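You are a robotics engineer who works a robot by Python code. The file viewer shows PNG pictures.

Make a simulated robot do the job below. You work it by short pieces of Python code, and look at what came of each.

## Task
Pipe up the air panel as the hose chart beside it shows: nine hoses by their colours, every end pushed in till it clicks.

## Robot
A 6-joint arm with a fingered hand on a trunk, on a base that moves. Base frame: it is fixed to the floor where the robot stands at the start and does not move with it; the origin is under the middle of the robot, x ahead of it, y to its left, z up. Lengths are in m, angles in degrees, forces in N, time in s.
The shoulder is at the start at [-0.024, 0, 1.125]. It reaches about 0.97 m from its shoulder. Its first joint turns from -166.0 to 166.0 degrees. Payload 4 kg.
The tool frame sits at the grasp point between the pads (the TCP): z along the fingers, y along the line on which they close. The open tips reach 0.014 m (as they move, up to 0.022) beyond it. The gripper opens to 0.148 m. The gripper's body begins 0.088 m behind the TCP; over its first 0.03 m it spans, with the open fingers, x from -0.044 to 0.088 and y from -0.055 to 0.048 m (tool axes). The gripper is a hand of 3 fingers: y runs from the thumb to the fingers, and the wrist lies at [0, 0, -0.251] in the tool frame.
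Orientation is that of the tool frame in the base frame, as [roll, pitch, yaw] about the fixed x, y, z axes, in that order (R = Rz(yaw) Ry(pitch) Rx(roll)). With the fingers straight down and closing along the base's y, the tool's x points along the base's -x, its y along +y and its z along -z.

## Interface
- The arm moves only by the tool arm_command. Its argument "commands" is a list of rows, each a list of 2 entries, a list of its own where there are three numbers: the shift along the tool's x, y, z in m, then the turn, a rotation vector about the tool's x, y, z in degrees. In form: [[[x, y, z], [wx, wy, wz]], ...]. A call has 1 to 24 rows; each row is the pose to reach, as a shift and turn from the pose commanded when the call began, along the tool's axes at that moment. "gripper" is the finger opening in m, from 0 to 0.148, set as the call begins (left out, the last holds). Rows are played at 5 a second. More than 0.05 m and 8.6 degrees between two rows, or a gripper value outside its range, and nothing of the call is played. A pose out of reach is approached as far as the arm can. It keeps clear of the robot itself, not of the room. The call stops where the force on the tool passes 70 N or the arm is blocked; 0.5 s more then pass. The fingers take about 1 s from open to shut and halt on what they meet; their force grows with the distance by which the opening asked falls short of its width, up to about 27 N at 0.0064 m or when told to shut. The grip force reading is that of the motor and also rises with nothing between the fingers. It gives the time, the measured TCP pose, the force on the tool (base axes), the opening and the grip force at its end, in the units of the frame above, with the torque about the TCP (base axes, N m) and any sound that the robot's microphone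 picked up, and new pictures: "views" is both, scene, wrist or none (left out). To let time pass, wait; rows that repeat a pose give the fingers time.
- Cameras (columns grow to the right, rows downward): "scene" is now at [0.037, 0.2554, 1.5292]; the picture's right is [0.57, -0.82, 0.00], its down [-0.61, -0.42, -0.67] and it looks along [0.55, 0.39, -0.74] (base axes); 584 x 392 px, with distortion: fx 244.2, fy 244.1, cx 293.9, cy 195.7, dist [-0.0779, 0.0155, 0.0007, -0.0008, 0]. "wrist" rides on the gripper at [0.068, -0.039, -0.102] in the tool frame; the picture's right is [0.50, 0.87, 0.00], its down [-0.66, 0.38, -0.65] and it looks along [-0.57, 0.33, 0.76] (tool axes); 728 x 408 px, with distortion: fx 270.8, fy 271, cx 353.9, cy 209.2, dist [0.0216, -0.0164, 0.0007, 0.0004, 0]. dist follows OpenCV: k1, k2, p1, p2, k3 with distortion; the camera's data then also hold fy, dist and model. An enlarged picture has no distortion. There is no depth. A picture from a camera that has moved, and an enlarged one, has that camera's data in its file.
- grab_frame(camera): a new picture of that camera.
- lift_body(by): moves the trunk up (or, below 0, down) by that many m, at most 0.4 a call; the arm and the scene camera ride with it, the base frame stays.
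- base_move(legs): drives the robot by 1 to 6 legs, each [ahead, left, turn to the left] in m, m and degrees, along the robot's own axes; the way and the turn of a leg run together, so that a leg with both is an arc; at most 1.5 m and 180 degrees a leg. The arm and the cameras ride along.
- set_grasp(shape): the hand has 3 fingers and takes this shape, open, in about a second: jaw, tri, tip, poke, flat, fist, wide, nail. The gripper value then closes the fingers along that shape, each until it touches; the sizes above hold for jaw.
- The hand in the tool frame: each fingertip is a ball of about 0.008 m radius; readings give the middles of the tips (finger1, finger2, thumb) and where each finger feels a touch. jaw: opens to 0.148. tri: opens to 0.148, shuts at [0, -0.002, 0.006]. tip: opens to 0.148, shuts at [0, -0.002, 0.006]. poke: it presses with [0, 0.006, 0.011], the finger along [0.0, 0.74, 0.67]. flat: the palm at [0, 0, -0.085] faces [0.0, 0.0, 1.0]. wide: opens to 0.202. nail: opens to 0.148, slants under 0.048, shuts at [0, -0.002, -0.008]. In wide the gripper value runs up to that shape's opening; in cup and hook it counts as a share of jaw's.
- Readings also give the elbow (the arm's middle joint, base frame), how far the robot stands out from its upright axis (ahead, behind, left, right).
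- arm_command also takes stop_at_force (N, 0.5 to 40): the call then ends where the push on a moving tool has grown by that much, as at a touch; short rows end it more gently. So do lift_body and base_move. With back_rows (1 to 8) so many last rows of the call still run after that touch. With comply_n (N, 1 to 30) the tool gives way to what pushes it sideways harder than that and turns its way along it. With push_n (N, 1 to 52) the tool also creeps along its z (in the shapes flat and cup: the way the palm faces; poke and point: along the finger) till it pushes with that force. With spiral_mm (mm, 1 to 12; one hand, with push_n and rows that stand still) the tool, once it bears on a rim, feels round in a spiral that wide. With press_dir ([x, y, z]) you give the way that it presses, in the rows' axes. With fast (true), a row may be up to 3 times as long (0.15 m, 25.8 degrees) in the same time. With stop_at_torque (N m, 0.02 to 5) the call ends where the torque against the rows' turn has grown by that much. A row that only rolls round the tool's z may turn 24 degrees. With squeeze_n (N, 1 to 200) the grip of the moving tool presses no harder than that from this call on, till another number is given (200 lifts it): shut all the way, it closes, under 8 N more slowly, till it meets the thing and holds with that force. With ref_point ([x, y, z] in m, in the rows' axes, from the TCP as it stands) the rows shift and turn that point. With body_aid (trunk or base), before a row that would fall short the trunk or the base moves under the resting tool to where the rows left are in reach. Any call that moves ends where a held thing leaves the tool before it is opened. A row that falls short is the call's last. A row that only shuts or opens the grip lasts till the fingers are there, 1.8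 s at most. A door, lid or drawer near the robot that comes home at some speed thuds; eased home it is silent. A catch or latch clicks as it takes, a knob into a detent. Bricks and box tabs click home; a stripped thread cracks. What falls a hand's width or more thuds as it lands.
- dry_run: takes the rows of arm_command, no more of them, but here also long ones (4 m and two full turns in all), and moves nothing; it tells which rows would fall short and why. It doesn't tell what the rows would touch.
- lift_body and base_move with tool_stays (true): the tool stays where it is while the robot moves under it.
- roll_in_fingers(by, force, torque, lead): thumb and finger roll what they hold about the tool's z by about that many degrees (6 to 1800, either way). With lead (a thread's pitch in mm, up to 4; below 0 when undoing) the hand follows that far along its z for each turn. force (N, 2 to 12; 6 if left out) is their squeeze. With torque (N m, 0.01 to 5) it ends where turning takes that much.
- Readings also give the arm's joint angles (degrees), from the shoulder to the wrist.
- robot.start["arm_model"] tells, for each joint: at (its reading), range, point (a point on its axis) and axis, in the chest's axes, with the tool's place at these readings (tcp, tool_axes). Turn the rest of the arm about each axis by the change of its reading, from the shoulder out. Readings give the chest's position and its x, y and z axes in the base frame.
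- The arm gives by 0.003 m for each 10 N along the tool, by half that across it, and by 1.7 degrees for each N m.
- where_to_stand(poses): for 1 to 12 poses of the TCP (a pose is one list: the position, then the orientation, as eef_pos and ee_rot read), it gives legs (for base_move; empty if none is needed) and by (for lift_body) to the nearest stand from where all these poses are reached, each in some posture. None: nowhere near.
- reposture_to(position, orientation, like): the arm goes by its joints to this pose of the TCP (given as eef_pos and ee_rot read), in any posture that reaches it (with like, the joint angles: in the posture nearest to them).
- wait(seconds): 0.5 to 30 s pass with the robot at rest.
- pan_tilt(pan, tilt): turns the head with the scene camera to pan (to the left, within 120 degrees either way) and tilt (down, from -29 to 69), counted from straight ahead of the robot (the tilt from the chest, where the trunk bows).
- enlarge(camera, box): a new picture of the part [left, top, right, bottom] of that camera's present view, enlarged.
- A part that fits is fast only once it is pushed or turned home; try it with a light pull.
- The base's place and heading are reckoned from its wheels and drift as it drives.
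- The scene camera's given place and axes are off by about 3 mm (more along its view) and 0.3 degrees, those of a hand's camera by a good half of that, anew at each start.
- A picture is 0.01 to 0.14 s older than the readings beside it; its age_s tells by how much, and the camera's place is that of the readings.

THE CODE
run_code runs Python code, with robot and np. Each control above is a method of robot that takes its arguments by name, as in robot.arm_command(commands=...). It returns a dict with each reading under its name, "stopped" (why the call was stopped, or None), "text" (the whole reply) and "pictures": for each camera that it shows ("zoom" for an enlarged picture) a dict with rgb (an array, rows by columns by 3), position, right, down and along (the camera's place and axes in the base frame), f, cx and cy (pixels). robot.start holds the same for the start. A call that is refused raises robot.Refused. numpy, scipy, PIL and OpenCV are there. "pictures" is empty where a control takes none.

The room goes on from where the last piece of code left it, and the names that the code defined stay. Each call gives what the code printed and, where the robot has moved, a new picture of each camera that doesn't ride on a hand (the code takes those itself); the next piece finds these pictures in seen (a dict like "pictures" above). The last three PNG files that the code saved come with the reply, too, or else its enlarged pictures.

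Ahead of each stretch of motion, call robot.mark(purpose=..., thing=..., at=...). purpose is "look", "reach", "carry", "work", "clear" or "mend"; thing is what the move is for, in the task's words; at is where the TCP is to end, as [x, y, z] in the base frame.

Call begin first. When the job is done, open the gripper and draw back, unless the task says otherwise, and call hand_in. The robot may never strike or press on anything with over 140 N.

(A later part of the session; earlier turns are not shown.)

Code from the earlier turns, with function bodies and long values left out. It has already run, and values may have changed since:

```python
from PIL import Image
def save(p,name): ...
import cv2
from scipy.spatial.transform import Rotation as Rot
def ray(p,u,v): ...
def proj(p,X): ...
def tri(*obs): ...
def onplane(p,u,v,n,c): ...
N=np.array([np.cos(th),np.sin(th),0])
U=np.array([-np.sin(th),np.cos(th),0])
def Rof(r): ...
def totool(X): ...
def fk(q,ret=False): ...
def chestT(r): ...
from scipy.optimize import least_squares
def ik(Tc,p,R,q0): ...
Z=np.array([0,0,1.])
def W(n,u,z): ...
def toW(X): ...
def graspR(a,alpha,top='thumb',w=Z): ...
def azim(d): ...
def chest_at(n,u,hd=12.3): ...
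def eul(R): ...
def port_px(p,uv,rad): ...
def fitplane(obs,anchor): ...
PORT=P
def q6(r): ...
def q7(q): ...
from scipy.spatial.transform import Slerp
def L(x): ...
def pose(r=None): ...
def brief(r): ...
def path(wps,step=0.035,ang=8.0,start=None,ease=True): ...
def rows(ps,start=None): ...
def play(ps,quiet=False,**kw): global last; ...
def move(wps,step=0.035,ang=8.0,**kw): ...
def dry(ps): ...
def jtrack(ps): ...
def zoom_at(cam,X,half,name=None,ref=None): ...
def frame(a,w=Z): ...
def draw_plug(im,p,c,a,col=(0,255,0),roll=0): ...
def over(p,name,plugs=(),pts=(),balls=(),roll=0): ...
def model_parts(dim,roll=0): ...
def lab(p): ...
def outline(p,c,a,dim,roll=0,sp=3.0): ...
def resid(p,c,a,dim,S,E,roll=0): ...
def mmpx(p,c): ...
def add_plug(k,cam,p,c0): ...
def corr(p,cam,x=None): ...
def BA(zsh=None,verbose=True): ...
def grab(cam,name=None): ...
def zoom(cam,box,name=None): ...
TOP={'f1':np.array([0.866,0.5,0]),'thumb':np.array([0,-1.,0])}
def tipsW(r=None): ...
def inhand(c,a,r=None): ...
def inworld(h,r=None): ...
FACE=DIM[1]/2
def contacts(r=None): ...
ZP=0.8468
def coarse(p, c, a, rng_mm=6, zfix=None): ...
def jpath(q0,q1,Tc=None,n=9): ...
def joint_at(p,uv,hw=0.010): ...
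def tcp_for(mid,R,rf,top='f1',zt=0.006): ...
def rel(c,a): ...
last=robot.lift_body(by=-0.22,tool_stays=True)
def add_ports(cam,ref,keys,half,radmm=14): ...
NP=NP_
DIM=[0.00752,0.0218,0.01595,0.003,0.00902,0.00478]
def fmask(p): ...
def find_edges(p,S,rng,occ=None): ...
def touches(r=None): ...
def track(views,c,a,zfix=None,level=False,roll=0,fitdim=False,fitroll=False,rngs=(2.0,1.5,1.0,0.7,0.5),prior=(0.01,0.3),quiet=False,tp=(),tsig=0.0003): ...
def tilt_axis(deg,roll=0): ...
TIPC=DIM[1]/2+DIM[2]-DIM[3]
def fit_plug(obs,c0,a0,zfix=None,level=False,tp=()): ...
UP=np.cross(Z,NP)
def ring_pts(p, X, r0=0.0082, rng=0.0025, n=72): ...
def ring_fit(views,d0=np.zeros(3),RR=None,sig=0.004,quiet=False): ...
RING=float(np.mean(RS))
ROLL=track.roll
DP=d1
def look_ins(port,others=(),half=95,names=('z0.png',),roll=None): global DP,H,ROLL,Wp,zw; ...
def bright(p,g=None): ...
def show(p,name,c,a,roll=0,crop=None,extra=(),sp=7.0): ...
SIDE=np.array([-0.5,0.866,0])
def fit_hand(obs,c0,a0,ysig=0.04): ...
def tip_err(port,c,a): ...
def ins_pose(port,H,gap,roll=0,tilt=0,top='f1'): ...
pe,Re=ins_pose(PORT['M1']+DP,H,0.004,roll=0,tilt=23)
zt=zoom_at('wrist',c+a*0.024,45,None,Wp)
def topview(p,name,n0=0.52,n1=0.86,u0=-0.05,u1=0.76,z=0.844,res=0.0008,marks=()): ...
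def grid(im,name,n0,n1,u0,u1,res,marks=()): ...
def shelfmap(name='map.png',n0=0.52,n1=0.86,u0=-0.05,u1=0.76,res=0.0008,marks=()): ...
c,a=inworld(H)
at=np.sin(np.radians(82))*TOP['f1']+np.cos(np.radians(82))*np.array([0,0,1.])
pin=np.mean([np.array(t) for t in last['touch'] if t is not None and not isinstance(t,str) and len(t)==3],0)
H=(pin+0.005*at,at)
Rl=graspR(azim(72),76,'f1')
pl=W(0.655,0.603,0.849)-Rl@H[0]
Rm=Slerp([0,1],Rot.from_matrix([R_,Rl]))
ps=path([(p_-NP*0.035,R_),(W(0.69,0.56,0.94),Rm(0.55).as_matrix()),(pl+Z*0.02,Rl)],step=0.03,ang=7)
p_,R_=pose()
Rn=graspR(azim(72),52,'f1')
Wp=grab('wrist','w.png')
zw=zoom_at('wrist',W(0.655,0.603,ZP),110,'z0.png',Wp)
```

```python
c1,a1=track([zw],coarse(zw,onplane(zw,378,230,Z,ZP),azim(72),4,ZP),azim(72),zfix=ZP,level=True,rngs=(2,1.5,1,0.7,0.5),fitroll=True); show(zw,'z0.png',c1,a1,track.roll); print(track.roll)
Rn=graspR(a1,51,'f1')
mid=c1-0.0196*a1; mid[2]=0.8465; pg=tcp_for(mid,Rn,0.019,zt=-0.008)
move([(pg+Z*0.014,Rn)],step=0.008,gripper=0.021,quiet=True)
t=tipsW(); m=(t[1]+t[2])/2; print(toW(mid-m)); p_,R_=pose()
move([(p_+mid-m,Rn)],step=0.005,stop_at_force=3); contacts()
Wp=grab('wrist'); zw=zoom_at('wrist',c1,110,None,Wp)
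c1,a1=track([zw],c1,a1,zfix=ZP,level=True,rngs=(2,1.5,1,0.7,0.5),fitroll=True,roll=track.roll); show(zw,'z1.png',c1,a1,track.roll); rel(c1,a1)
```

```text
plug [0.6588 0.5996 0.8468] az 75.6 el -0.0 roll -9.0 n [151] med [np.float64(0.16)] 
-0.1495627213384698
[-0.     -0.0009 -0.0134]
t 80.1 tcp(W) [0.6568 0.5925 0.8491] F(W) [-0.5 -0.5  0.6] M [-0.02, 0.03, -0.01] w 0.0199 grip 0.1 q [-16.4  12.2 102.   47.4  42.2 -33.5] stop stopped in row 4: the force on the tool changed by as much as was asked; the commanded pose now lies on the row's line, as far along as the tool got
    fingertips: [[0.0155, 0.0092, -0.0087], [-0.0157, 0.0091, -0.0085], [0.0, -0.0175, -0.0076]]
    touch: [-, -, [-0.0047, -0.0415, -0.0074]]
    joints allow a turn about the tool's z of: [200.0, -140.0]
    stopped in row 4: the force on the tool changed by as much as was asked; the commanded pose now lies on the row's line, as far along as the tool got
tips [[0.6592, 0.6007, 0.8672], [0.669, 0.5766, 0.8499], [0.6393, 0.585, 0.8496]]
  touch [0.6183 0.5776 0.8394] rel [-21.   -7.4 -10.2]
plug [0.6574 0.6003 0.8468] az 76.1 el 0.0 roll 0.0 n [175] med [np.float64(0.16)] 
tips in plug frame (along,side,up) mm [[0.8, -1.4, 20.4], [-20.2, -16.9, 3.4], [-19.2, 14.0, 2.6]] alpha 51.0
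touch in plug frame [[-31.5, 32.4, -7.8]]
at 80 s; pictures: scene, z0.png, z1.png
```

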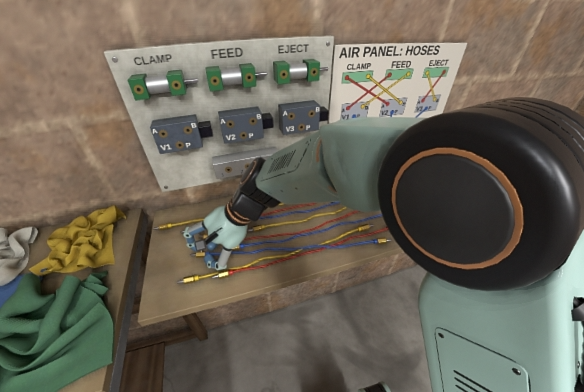

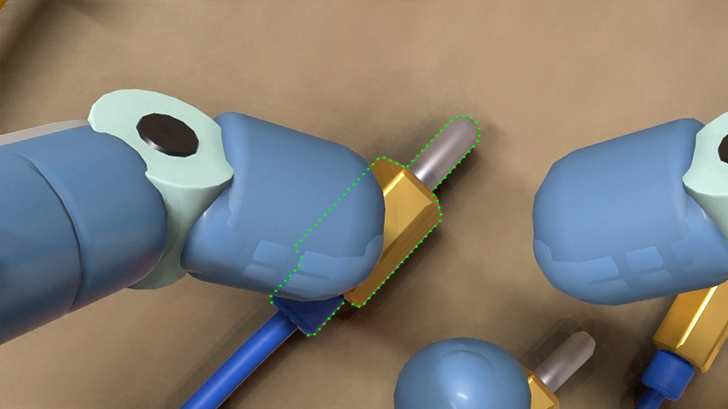

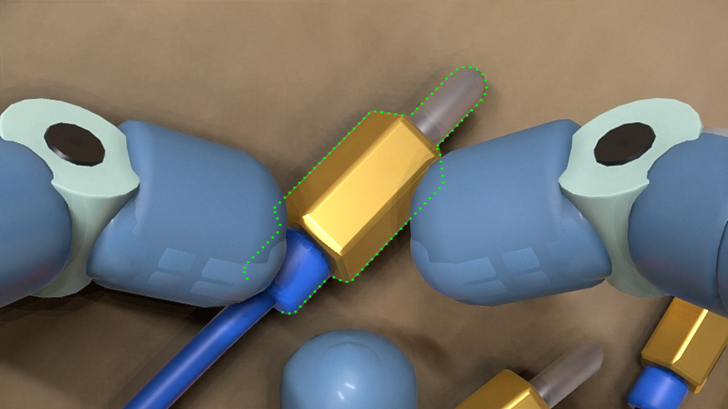

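```python
p_,R_=pose()
play([(p_+Z*-0.001+frame(a1)[1]*0.001,R_)]*4,gripper=0.0,squeeze_n=5); rel(c1,a1)
Wp=grab('wrist'); zw=zoom_at('wrist',c1,90,None,Wp); show(zw,'z0.png',c1,a1)
H=inhand(c1,a1); p_,R_=pose()
robot.mark(purpose='carry',thing='blue hose end to manifold port 1',at=L(ins_pose(PORT['M1']+DP,H,-0.016)[0]))
play([(p_+Z*d,R_) for d in (0.004,0.012,0.022,0.030)]); c,a=inworld(H); rel(c,a)
Wp=grab('wrist'); zw=zoom_at('wrist',c,90,None,Wp); show(zw,'z1.png',c,a); zs1=zoom_at('scene',c,40); show(zs1,'z2.png',c,a);
```

```text
t 81.4 tcp(W) [0.6566 0.5941 0.8491] F(W) [ 0.3 -0.7  1.2] M [0.02, -0.02, 0.0] w 0.0053 grip 4.1 q [-16.5  12.2 102.3  47.6  41.9 -33.7] stop None
    mean force: [0.18, 0.02, 1.08]
    fingertips: [[0.0061, 0.0031, -0.011], [-0.0085, 0.0092, -0.0087], [0.0005, -0.0107, -0.0081]]
    touch: [-, [-0.0064, 0.0034, -0.0003], [-0.0032, -0.0062, -0.0014]]
    joints allow a turn about the tool's z of: [200.0, -140.0]
tips in plug frame (along,side,up) mm [[-7.9, -0.2, 15.2], [-14.0, -12.8, 7.4], [-15.1, 8.9, 5.4]] alpha 50.9
touch in plug frame [[-9.5, -6.8, 0.2], [-11.7, 3.1, -0.3]]
t 82.8 tcp(W) [0.6565 0.5924 0.8783] F(W) [ 0.3 -0.6 -0.1] M [0.0, 0.01, -0.02] w 0.0054 grip 3.4 q [-16.7  10.  100.5  44.5  44.5 -29.4] stop None
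    fingertips: [[0.0055, 0.004, -0.0097], [-0.0095, 0.0082, -0.0064], [0.0001, -0.0124, -0.0078]]
    touch: [-, [-0.0067, 0.0014, 0.0002], [-0.0052, -0.0078, 0.0003]]
    joints allow a turn about the tool's z of: [200.0, -140.0]
tips in plug frame (along,side,up) mm [[-7.1, -1.3, 14.1], [-13.6, -12.5, 4.8], [-15.8, 10.2, 4.4]] alpha 50.9
touch in plug frame [[-10.1, -5.3, -1.0], [-12.6, 3.5, -3.3]]
at 83 s; pictures: scene, z0.png, z1.png, z2.png
```

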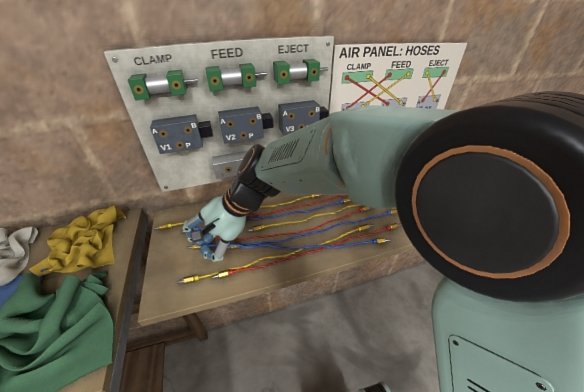

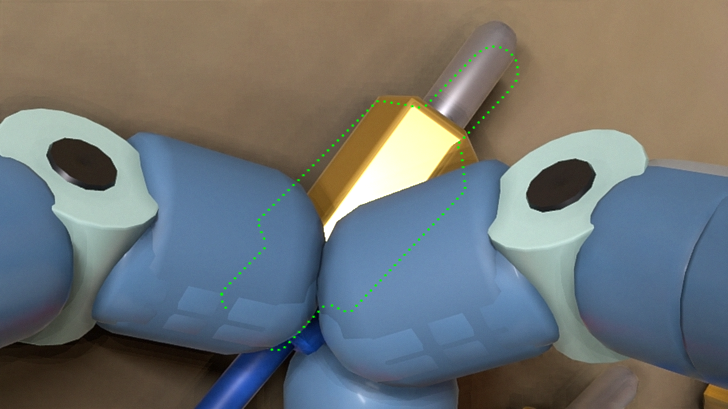

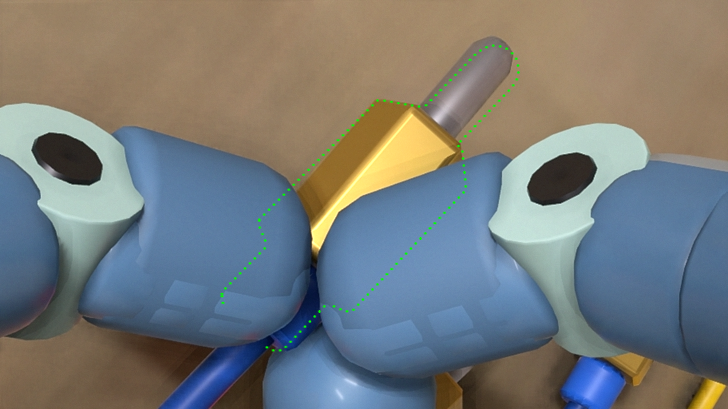

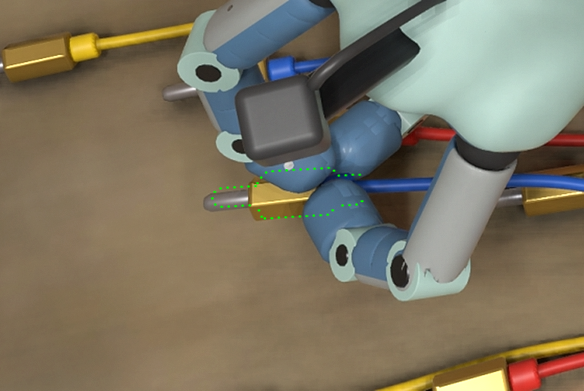

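```python
c0=coarse(zw,c,a,3)
for r0 in (0,0.35,0.7):
    c4,a4=track([zw,zs1],c0,a,rngs=(1.5,1,0.7,0.5,0.4),fitroll=True,roll=r0); rel(c4,a4)
def best_track(views,c,a,rolls=(0,0.35,0.7),**kw):
    res=[]
    for r0 in rolls:
        cc,aa=track(views,c,a,fitroll=True,roll=r0,quiet=True,**kw); e=np.concatenate([resid(p,cc,aa,DIM,S,E,track.roll) for p,(S,E) in zip(views,track.D) if len(S)])
        res.append((np.exp(-0.5*(e/0.6)**2).sum(),cc,aa,track.roll,len(e),np.median(np.abs(e))))
    s,cc,aa,ro,n,md=max(res,key=lambda r:r[0]); track.roll=ro
    print('plug',toW(cc),'az',np.degrees(np.arctan2(aa@U,aa@N)).round(1),'el',np.degrees(np.arcsin(aa[2])).round(1),'roll',np.degrees(ro).round(),'n',n,'med',md.round(2),'score',s.round())
    return cc,aa
c4,a4=best_track([zw,zs1],c0,a,rngs=(1.5,1,0.7,0.5,0.4)); ROLL=track.roll; show(zw,'z0.png',c4,a4,ROLL); H=inhand(c4,a4); print(H)
pe,Re=ins_pose(PORT['M1']+DP,H,0.015,roll=0,tilt=2); print(toW(pe),toW(Re[:,2]))
p_,R_=pose(); Rm=Slerp([0,1],Rot.from_matrix([R_,Re]))
ps=path([(W(0.70,0.535,0.95),Rm(0.7).as_matrix()),(pe,Re)],step=0.03,ang=7); jtrack(ps)
play(ps+[ps[-1]])
Wp=grab('wrist'); c,a=inworld(H); zw=zoom_at('wrist',c+a*0.015,95,None,Wp); show(zw,'z1.png',c,a,ROLL); rel(c,a)
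```

```text
plug [0.6591 0.5995 0.874 ] az 80.6 el 0.2 roll 1.0 n [140, 45] med [np.float64(0.19), np.float64(0.5)] 
tips in plug frame (along,side,up) mm [[-8.3, 2.5, 15.9], [-15.6, -8.9, 7.7], [-16.1, 13.7, 5.1]] alpha 51.3
touch in plug frame [[-11.6, -2.6, 1.2], [-13.4, 6.0, -1.9]]
plug [0.6591 0.5995 0.874 ] az 80.6 el 0.2 roll 1.0 n [140, 45] med [np.float64(0.19), np.float64(0.51)] 
tips in plug frame (along,side,up) mm [[-8.3, 2.5, 15.9], [-15.6, -8.9, 7.7], [-16.1, 13.7, 5.1]] alpha 51.3
touch in plug frame [[-11.6, -2.6, 1.2], [-13.4, 6.0, -1.9]]
plug [0.6591 0.5995 0.874 ] az 80.6 el 0.2 roll 61.0 n [140, 45] med [np.float64(0.19), np.float64(0.5)] 
tips in plug frame (along,side,up) mm [[-8.3, 2.5, 15.9], [-15.6, -8.9, 7.7], [-16.1, 13.7, 5.1]] alpha 51.3
touch in plug frame [[-11.6, -2.6, 1.2], [-13.4, 6.0, -1.9]]
plug [0.6591 0.5995 0.874 ] az 80.6 el 0.2 roll 1.0 n 185 med 0.24 score 147.0
(array([0.0023, 0.0023, 0.0081]), array([0.7149, 0.3126, 0.6255]))
[0.752  0.4993 0.9735] [ 0.6518 -0.0595 -0.756 ]
q min [-28.  -1.  92. -42.  22. -26.] max [-17.   9. 108.  44.  42. 116.] maxstep [ 1.  3.  4. 14.  5. 19.]
t 85.7 tcp(W) [0.752  0.4991 0.9724] F(W) [ 0.2 -0.1 -0.1] M [0.01, 0.02, 0.03] w 0.0054 grip 3.5 q [-28.3   5.7  92.3 -42.   40.3 116.4] stop None
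    fingertips: [[0.0055, 0.004, -0.0097], [-0.0102, 0.0071, -0.0071], [-0.0002, -0.0114, -0.0076]]
    touch: [[0.0037, -0.0041, -0.0028], [-0.0077, 0.0009, -0.0002], [-0.0047, -0.0068, -0.0003]]
    joints allow a turn about the tool's z of: [50.0, -290.0]
tips in plug frame (along,side,up) mm [[-8.3, 2.5, 15.9], [-16.9, -8.3, 7.4], [-15.9, 12.6, 5.2]] alpha 51.3
touch in plug frame [[-7.8, 7.6, 6.4], [-12.8, -2.6, 0.8], [-13.1, 5.5, -0.7]]
at 86 s; pictures: scene, z0.png, z1.png
```

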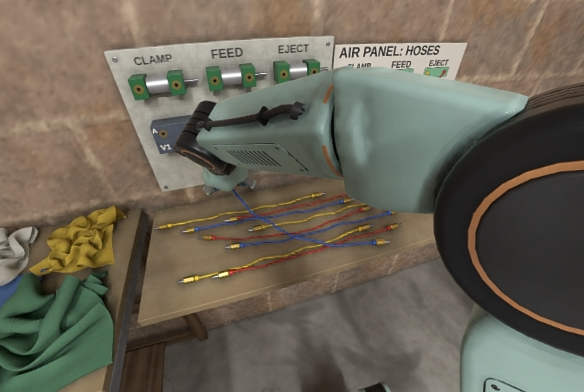

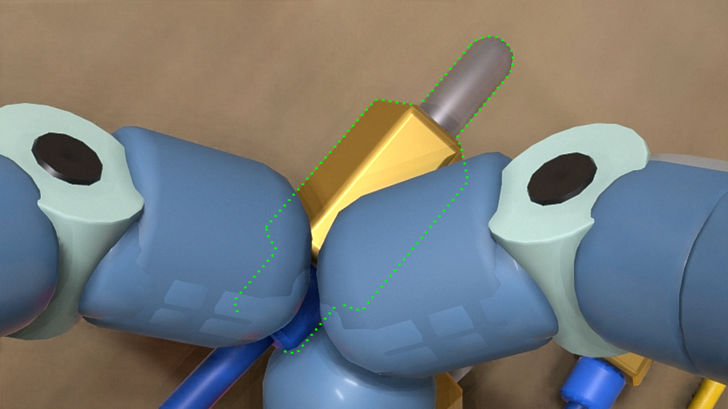

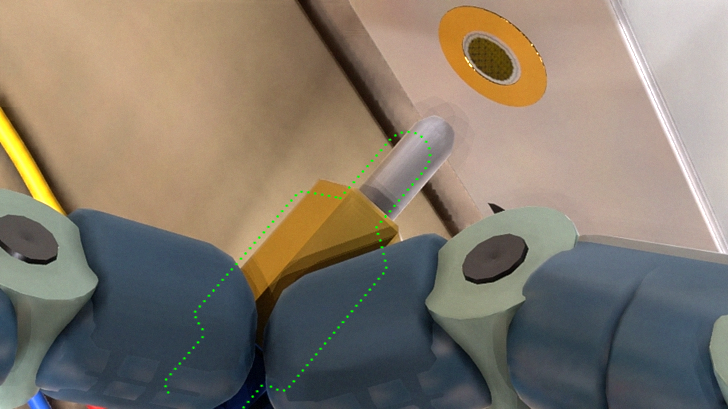

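```python
def look_ins(port,others=(),half=85,name='z0.png',search=4):
    global Wp,zw,DP,H,ROLL
    Wp=grab('wrist'); c,a=inworld(H); zw=zoom_at('wrist',c+a*0.01,half,None,Wp)
    vs=[(k,zoom_at('wrist',PORT[k]+DP,61,None,Wp)) for k in (port,)+tuple(others)]
    DP=ring_fit(vs,DP)
    if search: c=coarse(zw,c,a,search)
    c,a=best_track([zw],c,a,rolls=(ROLL,ROLL+0.35,ROLL+0.7),rngs=(2,1.5,1,0.7,0.5,0.4)); ROLL=track.roll; H=inhand(c,a); rel(c,a)
    tip_err(port,c,a)
    im=show(zw,None,c,a,ROLL)
    for t in np.linspace(0,6.28,40): 
        u,v=proj(zw,PORT[port]+DP+RING*(UP*np.cos(t)+Z*np.sin(t))); cv2.circle(im,(int(u),int(v)),1,(255,0,255),-1)
    Image.fromarray(im).save(name); return c,a
c,a=look_ins('M1'); print(H)
```

```text
panel offset mm [-2.2 -1.1 -0.7] [('M1', 72)] rms 0.03
plug [0.7616 0.4973 0.9699] az 2.6 el 7.6 roll 3.0 n 163 med 0.29 score 114.0
tips in plug frame (along,side,up) mm [[-8.9, 4.5, 15.0], [-18.9, -6.4, 8.3], [-16.8, 14.2, 4.1]] alpha 57.0
touch in plug frame [[-9.0, 8.8, 5.1], [-15.0, -1.6, 0.9], [-15.0, 6.3, -1.4]]
tip gap 0.0128 left 0.0006 up 0.0022
(array([0.0045, 0.0036, 0.0083]), array([0.7848, 0.2959, 0.5445]))
at 86 s; pictures: z0.png
```

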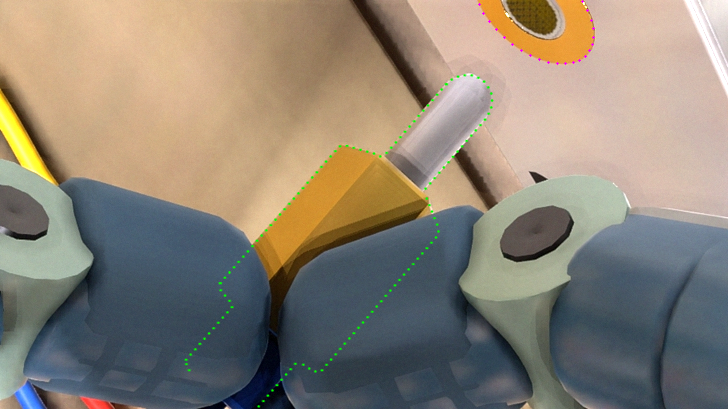

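```python
p_,R_=pose(); e=c+a*TIPC-(PORT['M1']+DP)
robot.mark(purpose='work',thing='blue hose end into manifold port 1',at=L(ins_pose(PORT['M1']+DP,H,-0.016)[0]))
d=-e-NP*(0.004+DIM[3])-Z*0.0005
play([(p_+d*0.5,R_),(p_+d,R_),(p_+d,R_)])
c,a=look_ins('M1',search=0)
```

```text
t 86.5 tcp(W) [0.7604 0.5014 0.9704] F(W) [0.2 0.7 0.2] M [0.01, 0.01, 0.01] w 0.0053 grip 3.7 q [-27.8   7.   90.9 -41.5  40.  115.6] stop None
    fingertips: [[0.0055, 0.004, -0.0097], [-0.0102, 0.0071, -0.0071], [-0.0002, -0.0114, -0.0076]]
    touch: [[0.0022, -0.0033, -0.0028], [-0.0083, 0.0008, -0.0006], [-0.0055, -0.0067, -0.0013]]
    joints allow a turn about the tool's z of: [50.0, -280.0]
panel offset mm [-1.4 -1.7 -1.4] [('M1', 69)] rms 0.19
plug [0.7714 0.4972 0.9657] az 2.1 el 8.0 roll 3.0 n 152 med 0.23 score 119.0
tips in plug frame (along,side,up) mm [[-9.8, 7.2, 17.0], [-19.8, -3.6, 10.2], [-17.9, 16.9, 6.3]] alpha 57.4
touch in plug frame [[-10.9, 10.2, 6.9], [-16.7, 1.1, 2.9], [-17.2, 9.0, 1.3]]
tip gap 0.0038 left 0.0009 up -0.0011
at 86 s; pictures: scene, z0.png
```

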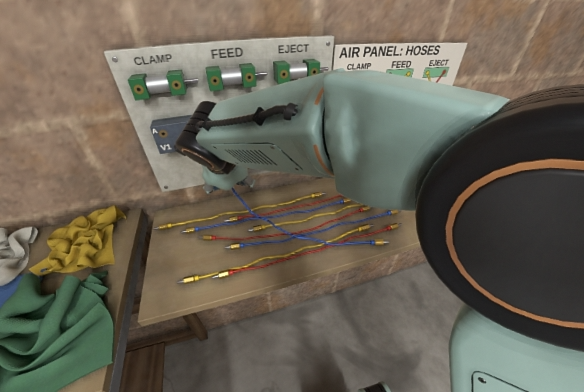

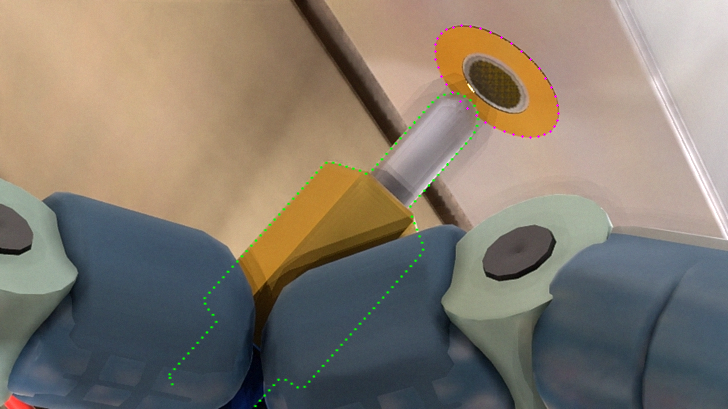

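```python
def pinch_pt(r=None):
    r=r or last; p_,R_=pose(r); T=r['touch']
    return p_+R_@((np.array(T[1],float)+np.array(T[2],float))/2)
def track_h(views,c,a,roll,mid=None,rngs=(2,1.5,1,0.7,0.5),msig=0.0001,along=None):
    c_0,a_0=c.copy(),a.copy()
    for rg in rngs:
        D=[find_edges(p,outline(p,c,a,DIM,roll),max(2.0,round(rg*mmpx(p,c)))) for p in views]
        a0,s0,w0=frame(a); c0=c; r0=roll
        def un(x):
            aa=a0+s0*x[3]*0.03+w0*x[4]*0.03; return c0+x[:3]*1e-3,aa/np.linalg.norm(aa),r0+x[5]*0.1
        def f(x):
            cc,aa,rr=un(x); o=[resid(p,cc,aa,DIM,S,E,rr) for p,(S,E) in zip(views,D) if len(S)]
            o=[np.sign(e)*np.sqrt(np.log1p(e**2)) for e in o]; ex=[(cc-c_0)/0.01,(aa-a_0)/0.3,x[5:]*0.1]
            if mid is not None: ex.append(np.cross(mid-cc,aa)/msig)
            return np.concatenate(o+ex)
        s=least_squares(f,np.zeros(6),max_nfev=25); c,a,roll=un(s.x)
    e=np.concatenate([resid(p,c,a,DIM,S,E,roll) for p,(S,E) in zip(views,D) if len(S)])
    print('plug',toW(c),'az',np.degrees(np.arctan2(a@U,a@N)).round(1),'el',np.degrees(np.arcsin(a[2])).round(1),'roll',np.degrees(roll).round(),'n',len(e),'med',np.median(np.abs(e)).round(2))
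    return c,a,roll
o,d_=ray(zw,*proj(zw,c))
c5,a5,r5=track_h([zw],c-d_*0.005,a,ROLL,pinch_pt()); rel(c5,a5); tip_err('M1',c5,a5); show(zw,'z0.png',c5,a5,r5); print(toW(d_))
```

```text
plug [0.7695 0.5009 0.9693] az -0.0 el 10.9 roll 31.0 n 129 med 1.21
tips in plug frame (along,side,up) mm [[-7.9, 1.9, 14.4], [-17.9, -8.9, 7.7], [-16.8, 11.9, 4.7]] alpha 60.0
touch in plug frame [[-9.6, 5.3, 4.6], [-15.4, -3.7, 0.5], [-16.2, 4.2, -0.8]]
tip gap 0.0059 left 0.0037 up 0.0038
[ 0.3092 -0.528  -0.7909]
at 86 s; pictures: z0.png
```

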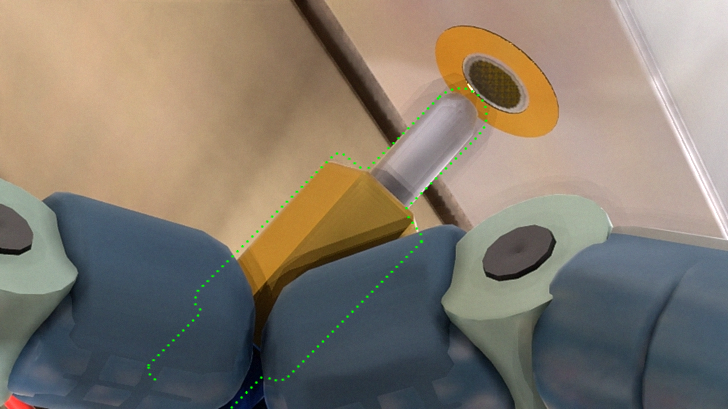

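```python
p_,R_=pose(); p1=p_-UP*0.0016
play([(p1+NP*d,R_) for d in (0.001,0.003,0.0045,0.006,0.0075,0.009,0.0105,0.012)],stop_at_force=2.0)
c,a=inworld(H); tip_err('M1',c,a); Wp=grab('wrist'); zw=zoom_at('wrist',c+a*0.01,85,None,Wp); show(zw,'z0.png',c,a,ROLL);
```

```text
t 88.7 tcp(W) [0.7707 0.4965 0.9716] F(W) [ 0.2 -0.5 -0.3] M [0.0, 0.0, 0.0] w 0.0062 grip 4.0 q [-26.8   8.   89.  -40.2  40.  113.6] stop stopped in row 8: the force on the tool changed by as much as was asked; the commanded pose now lies on the row's line, as far along as the tool got
    fingertips: [[0.0044, 0.0034, -0.0105], [-0.0102, 0.0071, -0.0071], [-0.0003, -0.0119, -0.0091]]
    touch: [-, [-0.008, 0.0004, 0.0002], [-0.0042, -0.007, 0.0]]
    joints allow a turn about the tool's z of: [60.0, -280.0]
    stopped in row 8: the force on the tool changed by as much as was asked; the commanded pose now lies on the row's line, as far along as the tool got
tip gap -0.0065 left -0.004 up 0.0001
at 89 s; pictures: scene, z0.png
```

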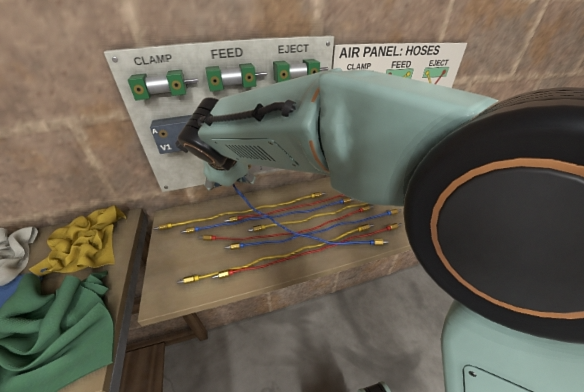

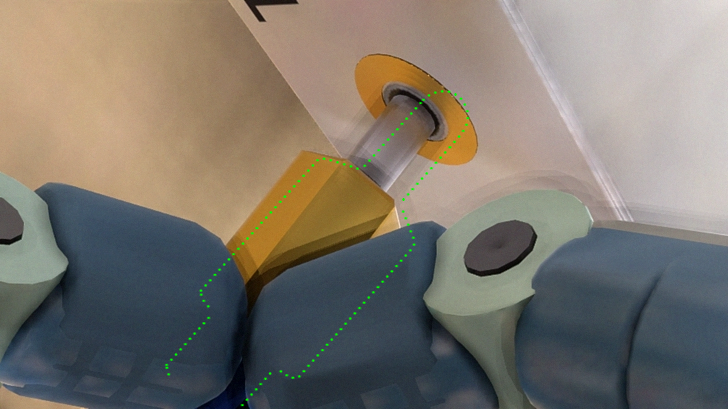

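```python
DP=ring_fit([('M1',zoom_at('wrist',PORT['M1']+DP,61,None,Wp))],DP)
def fit_inhole(port,c,a,roll,depth0=0.005):
    X=PORT[port]+DP; a0=a.copy(); c_=X+a0*(depth0-FACE-DIM[2]); x=np.array([0,0,depth0*1e3,roll*10]); A=frame(a0)
    def un(x):
        aa=a0+A[1]*x[0]*0.03+A[2]*x[1]*0.03; aa/=np.linalg.norm(aa); return X+aa*(x[2]*1e-3-FACE-DIM[2]),aa,x[3]*0.1
    for rg in (2.5,2,1.5,1,0.7,0.5):
        cc,aa,rr=un(x); S=outline(zw,cc,aa,DIM,rr); 
        along=np.array([ (model_parts(DIM,rr)[int(s[0])][int(s[1])][0]*(1-s[3])+model_parts(DIM,rr)[int(s[0])][int(s[2])][0]*s[3]) for s in S])
        S=S[along<FACE+DIM[2]-x[2]*1e-3-0.003]; S,E=find_edges(zw,S,max(2,round(rg*mmpx(zw,cc))))
        def f(x):
            cc,aa,rr=un(x); e=resid(zw,cc,aa,DIM,S,E,rr); return np.r_[np.sign(e)*np.sqrt(np.log1p(e**2)),x[:2]*0.5,(x[3]-roll*10)*0.3]
        x=least_squares(f,x).x
    cc,aa,rr=un(x); print('depth mm',x[2].round(1),'tilt left',np.degrees(aa@UP).round(1),'up',np.degrees(aa[2]).round(1),'n',len(S)); return cc,aa,rr
FACE=DIM[1]/2
c6,a6,r6=fit_inhole('M1',c,a,ROLL); show(zw,'z0.png',c6,a6,r6); rel(c6,a6)
```

```text
panel offset mm [-1.6 -1.2  0.4] [('M1', 62)] rms 0.04
depth mm 4.6 tilt left 5.3 up 4.5 n 99
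tips in plug frame (along,side,up) mm [[-10.6, 4.2, 13.3], [-19.0, -6.8, 6.5], [-17.1, 14.3, 2.6]] alpha 54.2
touch in plug frame [[-14.6, -2.3, -1.5], [-13.6, 5.7, -3.5]]
at 89 s; pictures: z0.png
```

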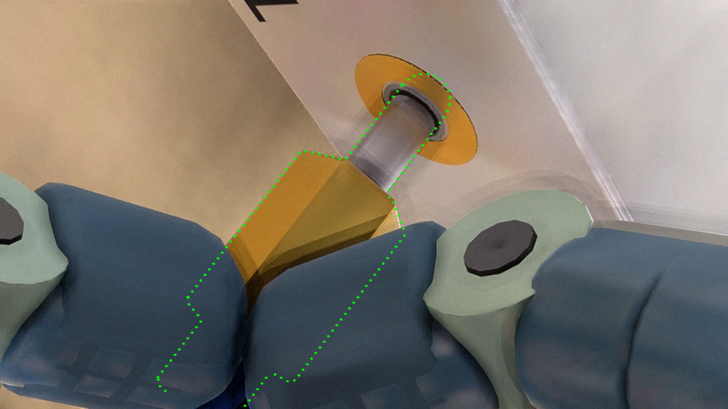

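```python
p_,R_=pose(); pin=c6-a6*0.014; X=PORT['M1']+DP
pin_t=R_.T@(pin-p_); off=(pin-X)-NP*((pin-X)@NP); print(toW(off))
def hp(shift,adv,rot): 
    R=Rot.from_rotvec(-UP*np.radians(rot)).as_matrix()@R_; return (pin-off*shift+NP*adv-R@pin_t,R)
print(toW(hp(1,0,6)[1][:,2]))
ps=[hp(0.4,0.0005,2),hp(0.8,0.0015,4),hp(1,0.003,6)]+[hp(1,d,6) for d in (0.005,0.007,0.009,0.011,0.013,0.015)]
play(ps,stop_at_force=8); contacts()
Wp=grab('wrist'); zw=zoom_at('wrist',X-NP*0.015,85,None,Wp); Image.fromarray(bright(zw)).save('z0.png')
```

```text
[-0.     -0.0033 -0.0029]
[ 0.7285 -0.0578 -0.6826]
t 91.0 tcp(W) [0.7785 0.5011 0.9747] F(W) [-2.  -0.4  1.9] M [0.0, 0.01, -0.02] w 0.0062 grip 4.8 q [-28.    7.6  92.3 -52.1  35.7 125.4] stop stopped in row 9: the force on the tool changed by as much as was asked; the commanded pose now lies on the row's line, as far along as the tool got
    fingertips: [[0.0044, 0.0034, -0.0105], [-0.011, 0.0069, -0.0077], [-0.0003, -0.0104, -0.0091]]
    touch: [-, [-0.0098, 0.0013, -0.0006], [-0.0044, -0.0054, -0.0007]]
    joints allow a turn about the tool's z of: [40.0, -290.0]
    stopped in row 9: the force on the tool changed by as much as was asked; the commanded pose now lies on the row's line, as far along as the tool got
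tips [[0.7745, 0.5006, 0.9859], [0.7677, 0.4906, 0.9754], [0.769, 0.5108, 0.977]]
  touch [0.7722 0.4957 0.9693] rel [ 4.5  5.1 -6.1]
  touch [0.7738 0.504  0.9705] rel [ 4.8 -6.8 -6.6]
at 91 s; pictures: scene, z0.png
```

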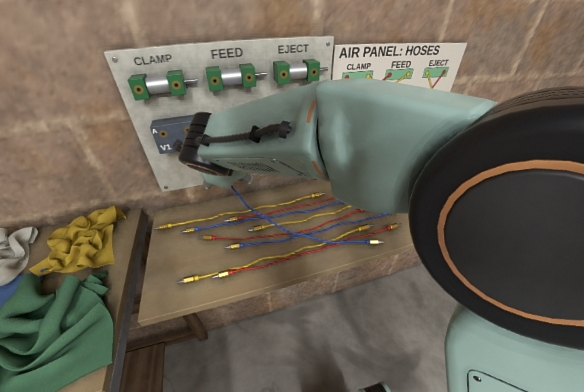

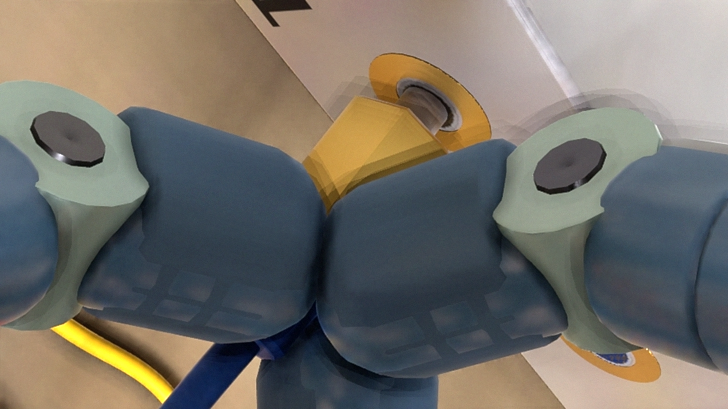

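```python
p_,R_=pose()
play([(p_,R_)],gripper=0.0,squeeze_n=200); 
p_,R_=pose()
play([(p_+NP*d,R_) for d in (0.002,0.004,0.006,0.008,0.010,0.012,0.014)],stop_at_force=25); contacts()
Wp=grab('wrist'); zw=zoom_at('wrist',X-NP*0.015,85,None,Wp); Image.fromarray(bright(zw)).save('z0.png')
```

```text
t 91.7 tcp(W) [0.7783 0.5009 0.9742] F(W) [-2.6 -1.3  0.2] M [0.02, 0.01, -0.02] w 0.0055 grip 14.8 q [-28.    7.6  92.4 -52.   35.7 125.4] stop None
    mean force: [-1.32, -0.94, 0.61]
    fingertips: [[0.0028, 0.002, -0.0125], [-0.0111, 0.0081, -0.0073], [-0.0003, -0.0104, -0.0091]]
    touch: [-, [-0.0093, 0.0022, -0.001], [-0.0033, -0.0055, -0.002]]
    joints allow a turn about the tool's z of: [40.0, -290.0]
t 93.6 tcp(W) [0.792  0.5013 0.9767] F(W) [-3.3  1.4  2.1] M [-0.04, -0.08, -0.01] w 0.0022 grip 27.1 q [-27.3   9.4  89.3 -50.5  35.8 123.3] stop None
    fingertips: [[0.0012, 0.0003, -0.0102], [-0.005, 0.0082, -0.009], [0.0, -0.0098, -0.0096]]
    touch: [[0.0462, 0.0295, -0.0374], -, -]
    joints allow a turn about the tool's z of: [50.0, -290.0]
tips [[0.7854, 0.5022, 0.9845], [0.7843, 0.4923, 0.9826], [0.7824, 0.5107, 0.9797]]
  touch [0.8015 0.4972 1.0422] rel [16.1 -5.  57.7]
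at 94 s; pictures: scene, z0.png
```

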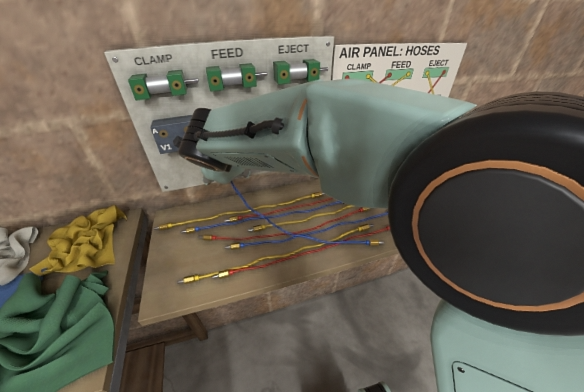

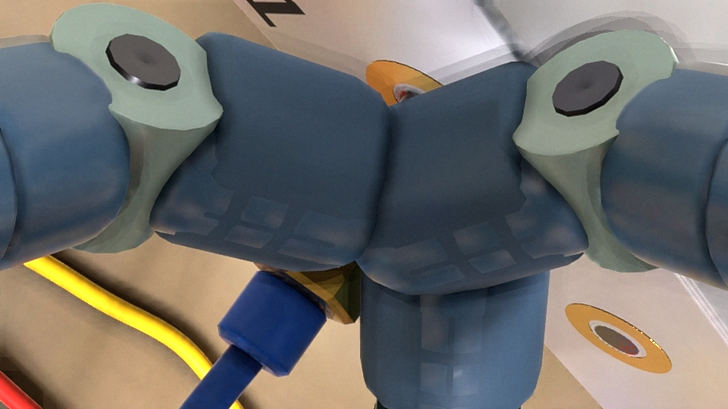

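```python
p_,R_=pose()
robot.mark(purpose='mend',thing='blue hose end in manifold port 1',at=L(X-NP*0.018))
mid=X-NP*(0.005+0.022+0.0085)+UP*0.001+Z*0.0
pg=tcp_for(mid,R_,0.017,zt=-0.008); print(toW(pg))
play([(p_-NP*0.005,R_),(p_-NP*0.011,R_),(pg+Z*0.003,R_),(pg,R_),(pg,R_)],gripper=0.019); contacts()
Wp=grab('wrist'); zw=zoom_at('wrist',X-NP*0.018,85,None,Wp); DP=ring_fit([('M1',zoom_at('wrist',PORT['M1']+DP,61,None,Wp))],DP)
c6,a6,r6=fit_inhole('M1',c6,NP,r6,0.011); show(zw,'z0.png',c6,a6,r6); rel(c6,a6)
```

```text
[0.7777 0.4978 0.9727]
t 94.9 tcp(W) [0.7789 0.4959 0.9708] F(W) [-0.4  0.3  0.3] M [0.0, -0.01, -0.02] w 0.0183 grip 0.0 q [-27.4   7.6  93.1 -52.4  34.9 125.8] stop None
    fingertips: [[0.015, 0.0076, -0.0083], [-0.0145, 0.0091, -0.0085], [0.0, -0.0173, -0.0079]]
    joints allow a turn about the tool's z of: [40.0, -290.0]
tips [[0.7844, 0.4961, 0.9887], [0.7659, 0.482, 0.9706], [0.7687, 0.512, 0.97]]
panel offset mm [-2.1  0.1 -1.6] [('M1', 45)] rms 0.24
depth mm 12.1 tilt left 2.8 up 5.4 n 134
tips in plug frame (along,side,up) mm [[-0.3, 1.0, 20.4], [-21.0, -14.6, 6.3], [-17.0, 14.7, 0.9]] alpha 48.8
touch in plug frame []
at 95 s; pictures: scene, z0.png
```

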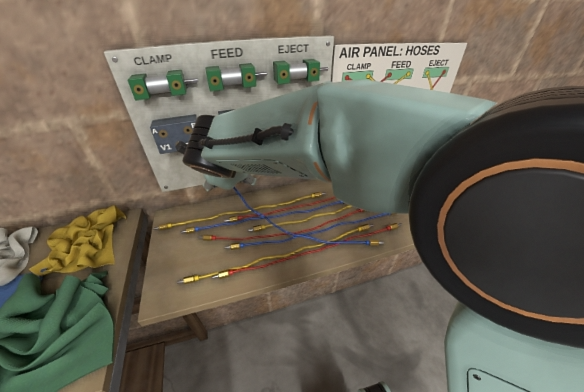

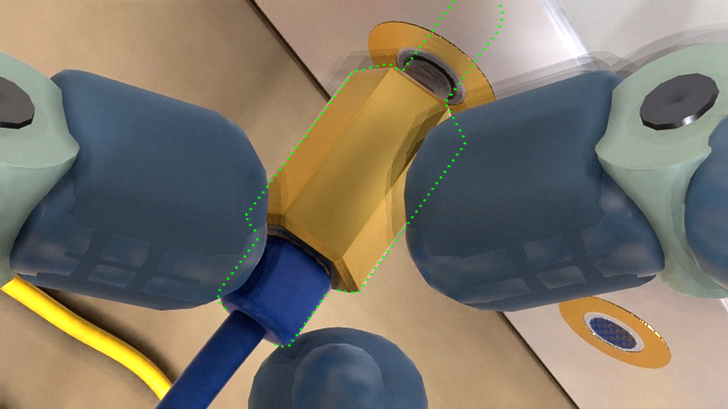

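```python
p_,R_=pose()
play([(p_-Z*0.0035-NP*0.0005,R_)],quiet=True)
p_,R_=pose()
play([(p_,R_)]*3,gripper=0.0,squeeze_n=4); rel(c6,a6)
p_,R_=pose()
robot.mark(purpose='work',thing='blue hose end into manifold port 1',at=L(p_+NP*0.006))
play([(p_+NP*d+Z*min(d,0.002),R_) for d in (0.002,0.004,0.006,0.008,0.010,0.012)],stop_at_force=22); contacts()
Wp=grab('wrist'); zw=zoom_at('wrist',X-NP*0.018,85,None,Wp); Image.fromarray(bright(zw)).save('z0.png')
```

```text
t 96.6 tcp(W) [0.7788 0.4979 0.9685] F(W) [0.7 0.9 2. ] M [0.0, 0.0, -0.02] w 0.0116 grip 4.4 q [-27.5   7.6  93.5 -53.1  34.6 126.5] stop None
    mean force: [0.13, 0.3, 1.61]
    fingertips: [[0.0134, 0.0079, -0.0079], [-0.0101, 0.0059, -0.0085], [-0.0002, -0.0131, -0.0075]]
    touch: [[0.0087, 0.0058, -0.0009], [-0.0075, 0.001, -0.0081], [0.0, -0.0083, -0.0059]]
    joints allow a turn about the tool's z of: [40.0, -300.0]
tips in plug frame (along,side,up) mm [[-1.3, 1.5, 16.9], [-18.9, -8.1, 4.5], [-16.0, 12.6, -0.1]] alpha 48.8
touch in plug frame [[-0.6, -0.4, 8.4], [-18.0, -2.8, 3.2], [-13.6, 8.3, 1.1]]
t 98.1 tcp(W) [0.7855 0.4986 0.9713] F(W) [-16.7   2.3   2.1] M [0.02, 0.03, -0.02] w 0.0146 grip 3.9 q [-27.1   8.7  91.4 -51.1  35.1 124.2] stop None
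    fingertips: [[0.0102, 0.0053, -0.0098], [-0.0145, 0.0047, -0.0096], [-0.0004, -0.0147, -0.0093]]
    touch: [-, [-0.0097, 0.0026, -0.004], [-0.003, -0.0095, -0.0039]]
    joints allow a turn about the tool's z of: [50.0, -290.0]
tips [[0.7863, 0.4989, 0.9864], [0.7705, 0.4887, 0.9703], [0.7748, 0.5122, 0.9722]]
  touch [0.7771 0.4923 0.9688] rel [ 6.6  3.6 -1.5]
  touch [0.7784 0.5061 0.9687] rel [ 3.6 -6.1 -3.5]
at 98 s; pictures: scene, z0.png
```

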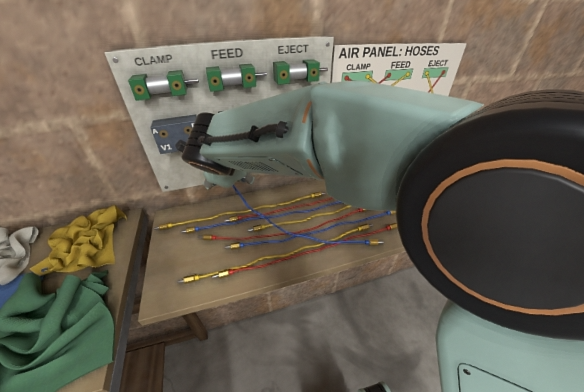

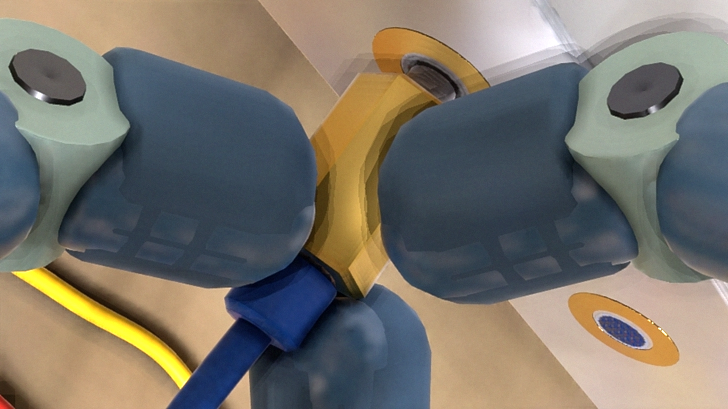

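```python
p_,R_=pose()
play([(p_+NP*d,R_) for d in (0.0005,0.001,0.002,0.0035,0.005,0.0065,0.008)],stop_at_force=18,gripper=0.0,squeeze_n=14); contacts()
Wp=grab('wrist'); zw=zoom_at('wrist',X-NP*0.018,85,None,Wp); Image.fromarray(bright(zw)).save('z0.png')
```

```text
t 99.8 tcp(W) [0.7901 0.4972 0.971 ] F(W) [-24.9   0.2   2.3] M [-0.03, 0.1, 0.0] w 0.0127 grip 14.6 q [-26.8   9.5  90.  -50.2  35.4 123.1] stop None
    fingertips: [[0.0048, 0.0037, -0.014], [-0.0157, 0.005, -0.009], [-0.0008, -0.0139, -0.0095]]
    touch: [[-0.0028, 0.0017, -0.0085], [-0.0098, 0.0018, -0.0043], [-0.0044, -0.0092, -0.0032]]
    joints allow a turn about the tool's z of: [50.0, -290.0]
    heard: snap
tips [[0.7839, 0.4969, 0.985], [0.7748, 0.4865, 0.969], [0.7791, 0.51, 0.9721]]
  touch [0.7825 0.495  0.9757] rel [-1.4 -1.9 -9.3]
  touch [0.7811 0.4916 0.9684] rel [ 6.4  5.1 -0.6]
  touch [0.7826 0.5038 0.9671] rel [ 3.5 -6.2 -4.9]
at 100 s; pictures: scene, z0.png
```

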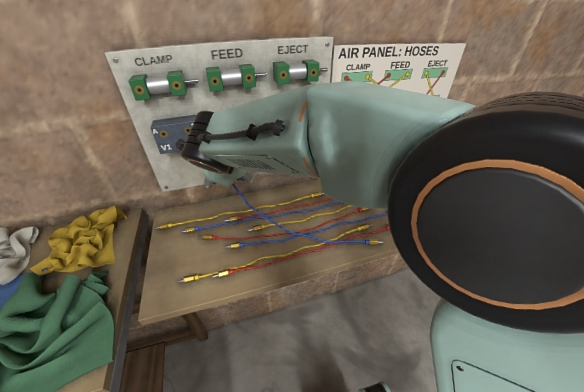

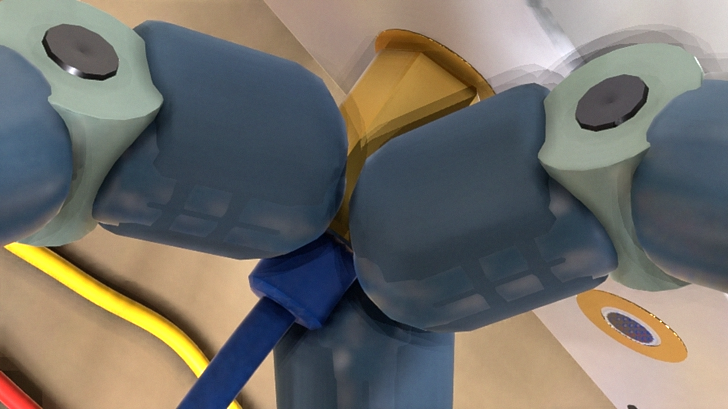

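```python
p_,R_=pose()
play([(p_-NP*d,R_) for d in (0.004,0.007,0.009,0.009)]); contacts()
Wp=grab('wrist'); zw=zoom_at('wrist',X-NP*0.018,85,None,Wp); Image.fromarray(bright(zw)).save('z0.png')
```

```text
t 100.6 tcp(W) [0.7877 0.4976 0.9707] F(W) [-4.9  2.4  4.7] M [0.02, 0.06, -0.06] w 0.0109 grip 14.3 q [-27.    8.9  91.1 -51.3  35.1 124.4] stop None
    fingertips: [[0.0053, 0.0027, -0.0144], [-0.0131, 0.0063, -0.0087], [0.0003, -0.0137, -0.0085]]
    touch: [[-0.0025, 0.0034, -0.0082], [-0.009, 0.0028, -0.0031], [-0.0024, -0.009, -0.002]]
    joints allow a turn about the tool's z of: [50.0, -290.0]
tips [[0.7813, 0.4984, 0.9849], [0.7746, 0.4868, 0.9705], [0.7782, 0.5106, 0.9719]]
  touch [0.781  0.494  0.9759] rel [-0.3 -4.4 -9. ]
  touch [0.7804 0.4914 0.9681] rel [ 5.8  4.6 -2.4]
  touch [0.7824 0.5048 0.9674] rel [ 4.2 -5.8 -4.5]
at 101 s; pictures: scene, z0.png
```

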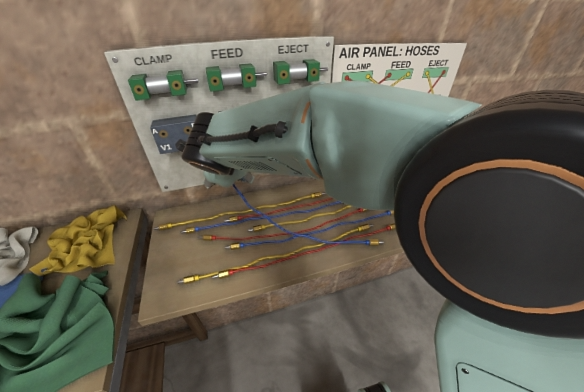

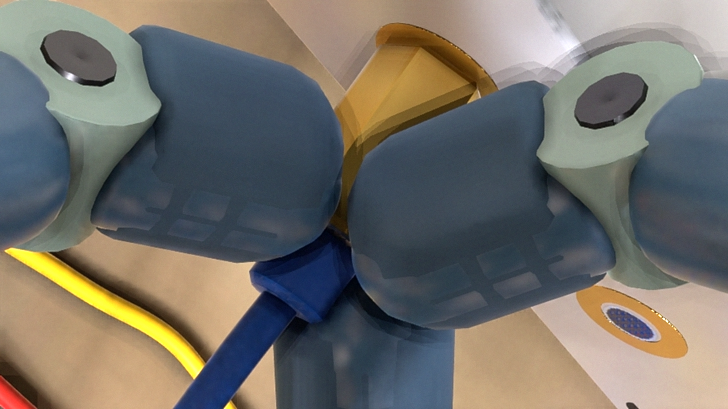

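```python
p_,R_=pose()
play([(p_-NP*d,R_) for d in (0.003,0.006,0.006)]); 
Wp=grab('wrist'); zw=zoom_at('wrist',X-NP*0.018,85,None,Wp); Image.fromarray(bright(zw)).save('z0.png')
for top in('f1','thumb'):
  for az_ in (-80,-100,-120):
    for q0 in ([0,10,100,-40,50,150.],[0,10,100,-40,50,-60.]):
        q,e=ik(chestT(last),W(0.56,0.195,0.85),graspR(azim(az_),60,top),np.array(q0)); print(top,az_,q.round(),round(e,4))
  q,e=ik(chestT(last),W(0.78,0.594,1.06),graspR(NP,47,top),np.array([-30,10,90,-40,50,120. if top=='f1' else -120])); print(top,'V1P',q.round(),round(e,4))
```

```text
t 101.3 tcp(W) [0.7843 0.497  0.9688] F(W) [0.7 1.5 1.6] M [0.0, 0.08, -0.05] w 0.0086 grip 13.6 q [-27.2   8.3  92.2 -52.1  34.8 125.3] stop None
    fingertips: [[0.0042, 0.0021, -0.0139], [-0.0104, 0.0067, -0.0075], [-0.0005, -0.0126, -0.0092]]
    touch: [[-0.0019, -0.0003, -0.0077], [-0.0062, 0.004, -0.0017], [-0.0005, -0.0086, -0.0025]]
    joints allow a turn about the tool's z of: [40.0, -290.0]
f1 -80 [ -1.  -3. 119. -39.  52. 166.] 0.0
f1 -80 [  -1.   -3.  119.  -39.   52. -194.] 0.0
f1 -100 [ -1.   3. 111. -34.  63. 179.] 0.0
f1 -100 [  -1.    3.  111.  -34.   63. -181.] 0.0
f1 -120 [  1.   8. 103. -27.  73. 191.] 0.0
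f1 -120 [   1.    8.  103.  -27.   73. -169.] 0.0
f1 V1P [-37.  15.  67. -38.  55. 107.] 0.0
thumb -80 [ -1.  -3. 119. -39.  52. 286.] 0.0
thumb -80 [ -1.  -3. 119. -39.  52. -74.] 0.0
thumb -100 [ -1.   3. 111. -34.  63. 299.] 0.0
thumb -100 [ -1.   3. 111. -34.  63. -61.] 0.0
thumb -120 [  1.   8. 103. -27.  73. 311.] 0.0
thumb -120 [  1.   8. 103. -27.  73. -49.] 0.0
thumb V1P [ -37.   15.   67.  -38.   55. -133.] 0.0
at 101 s; pictures: scene, z0.png
```

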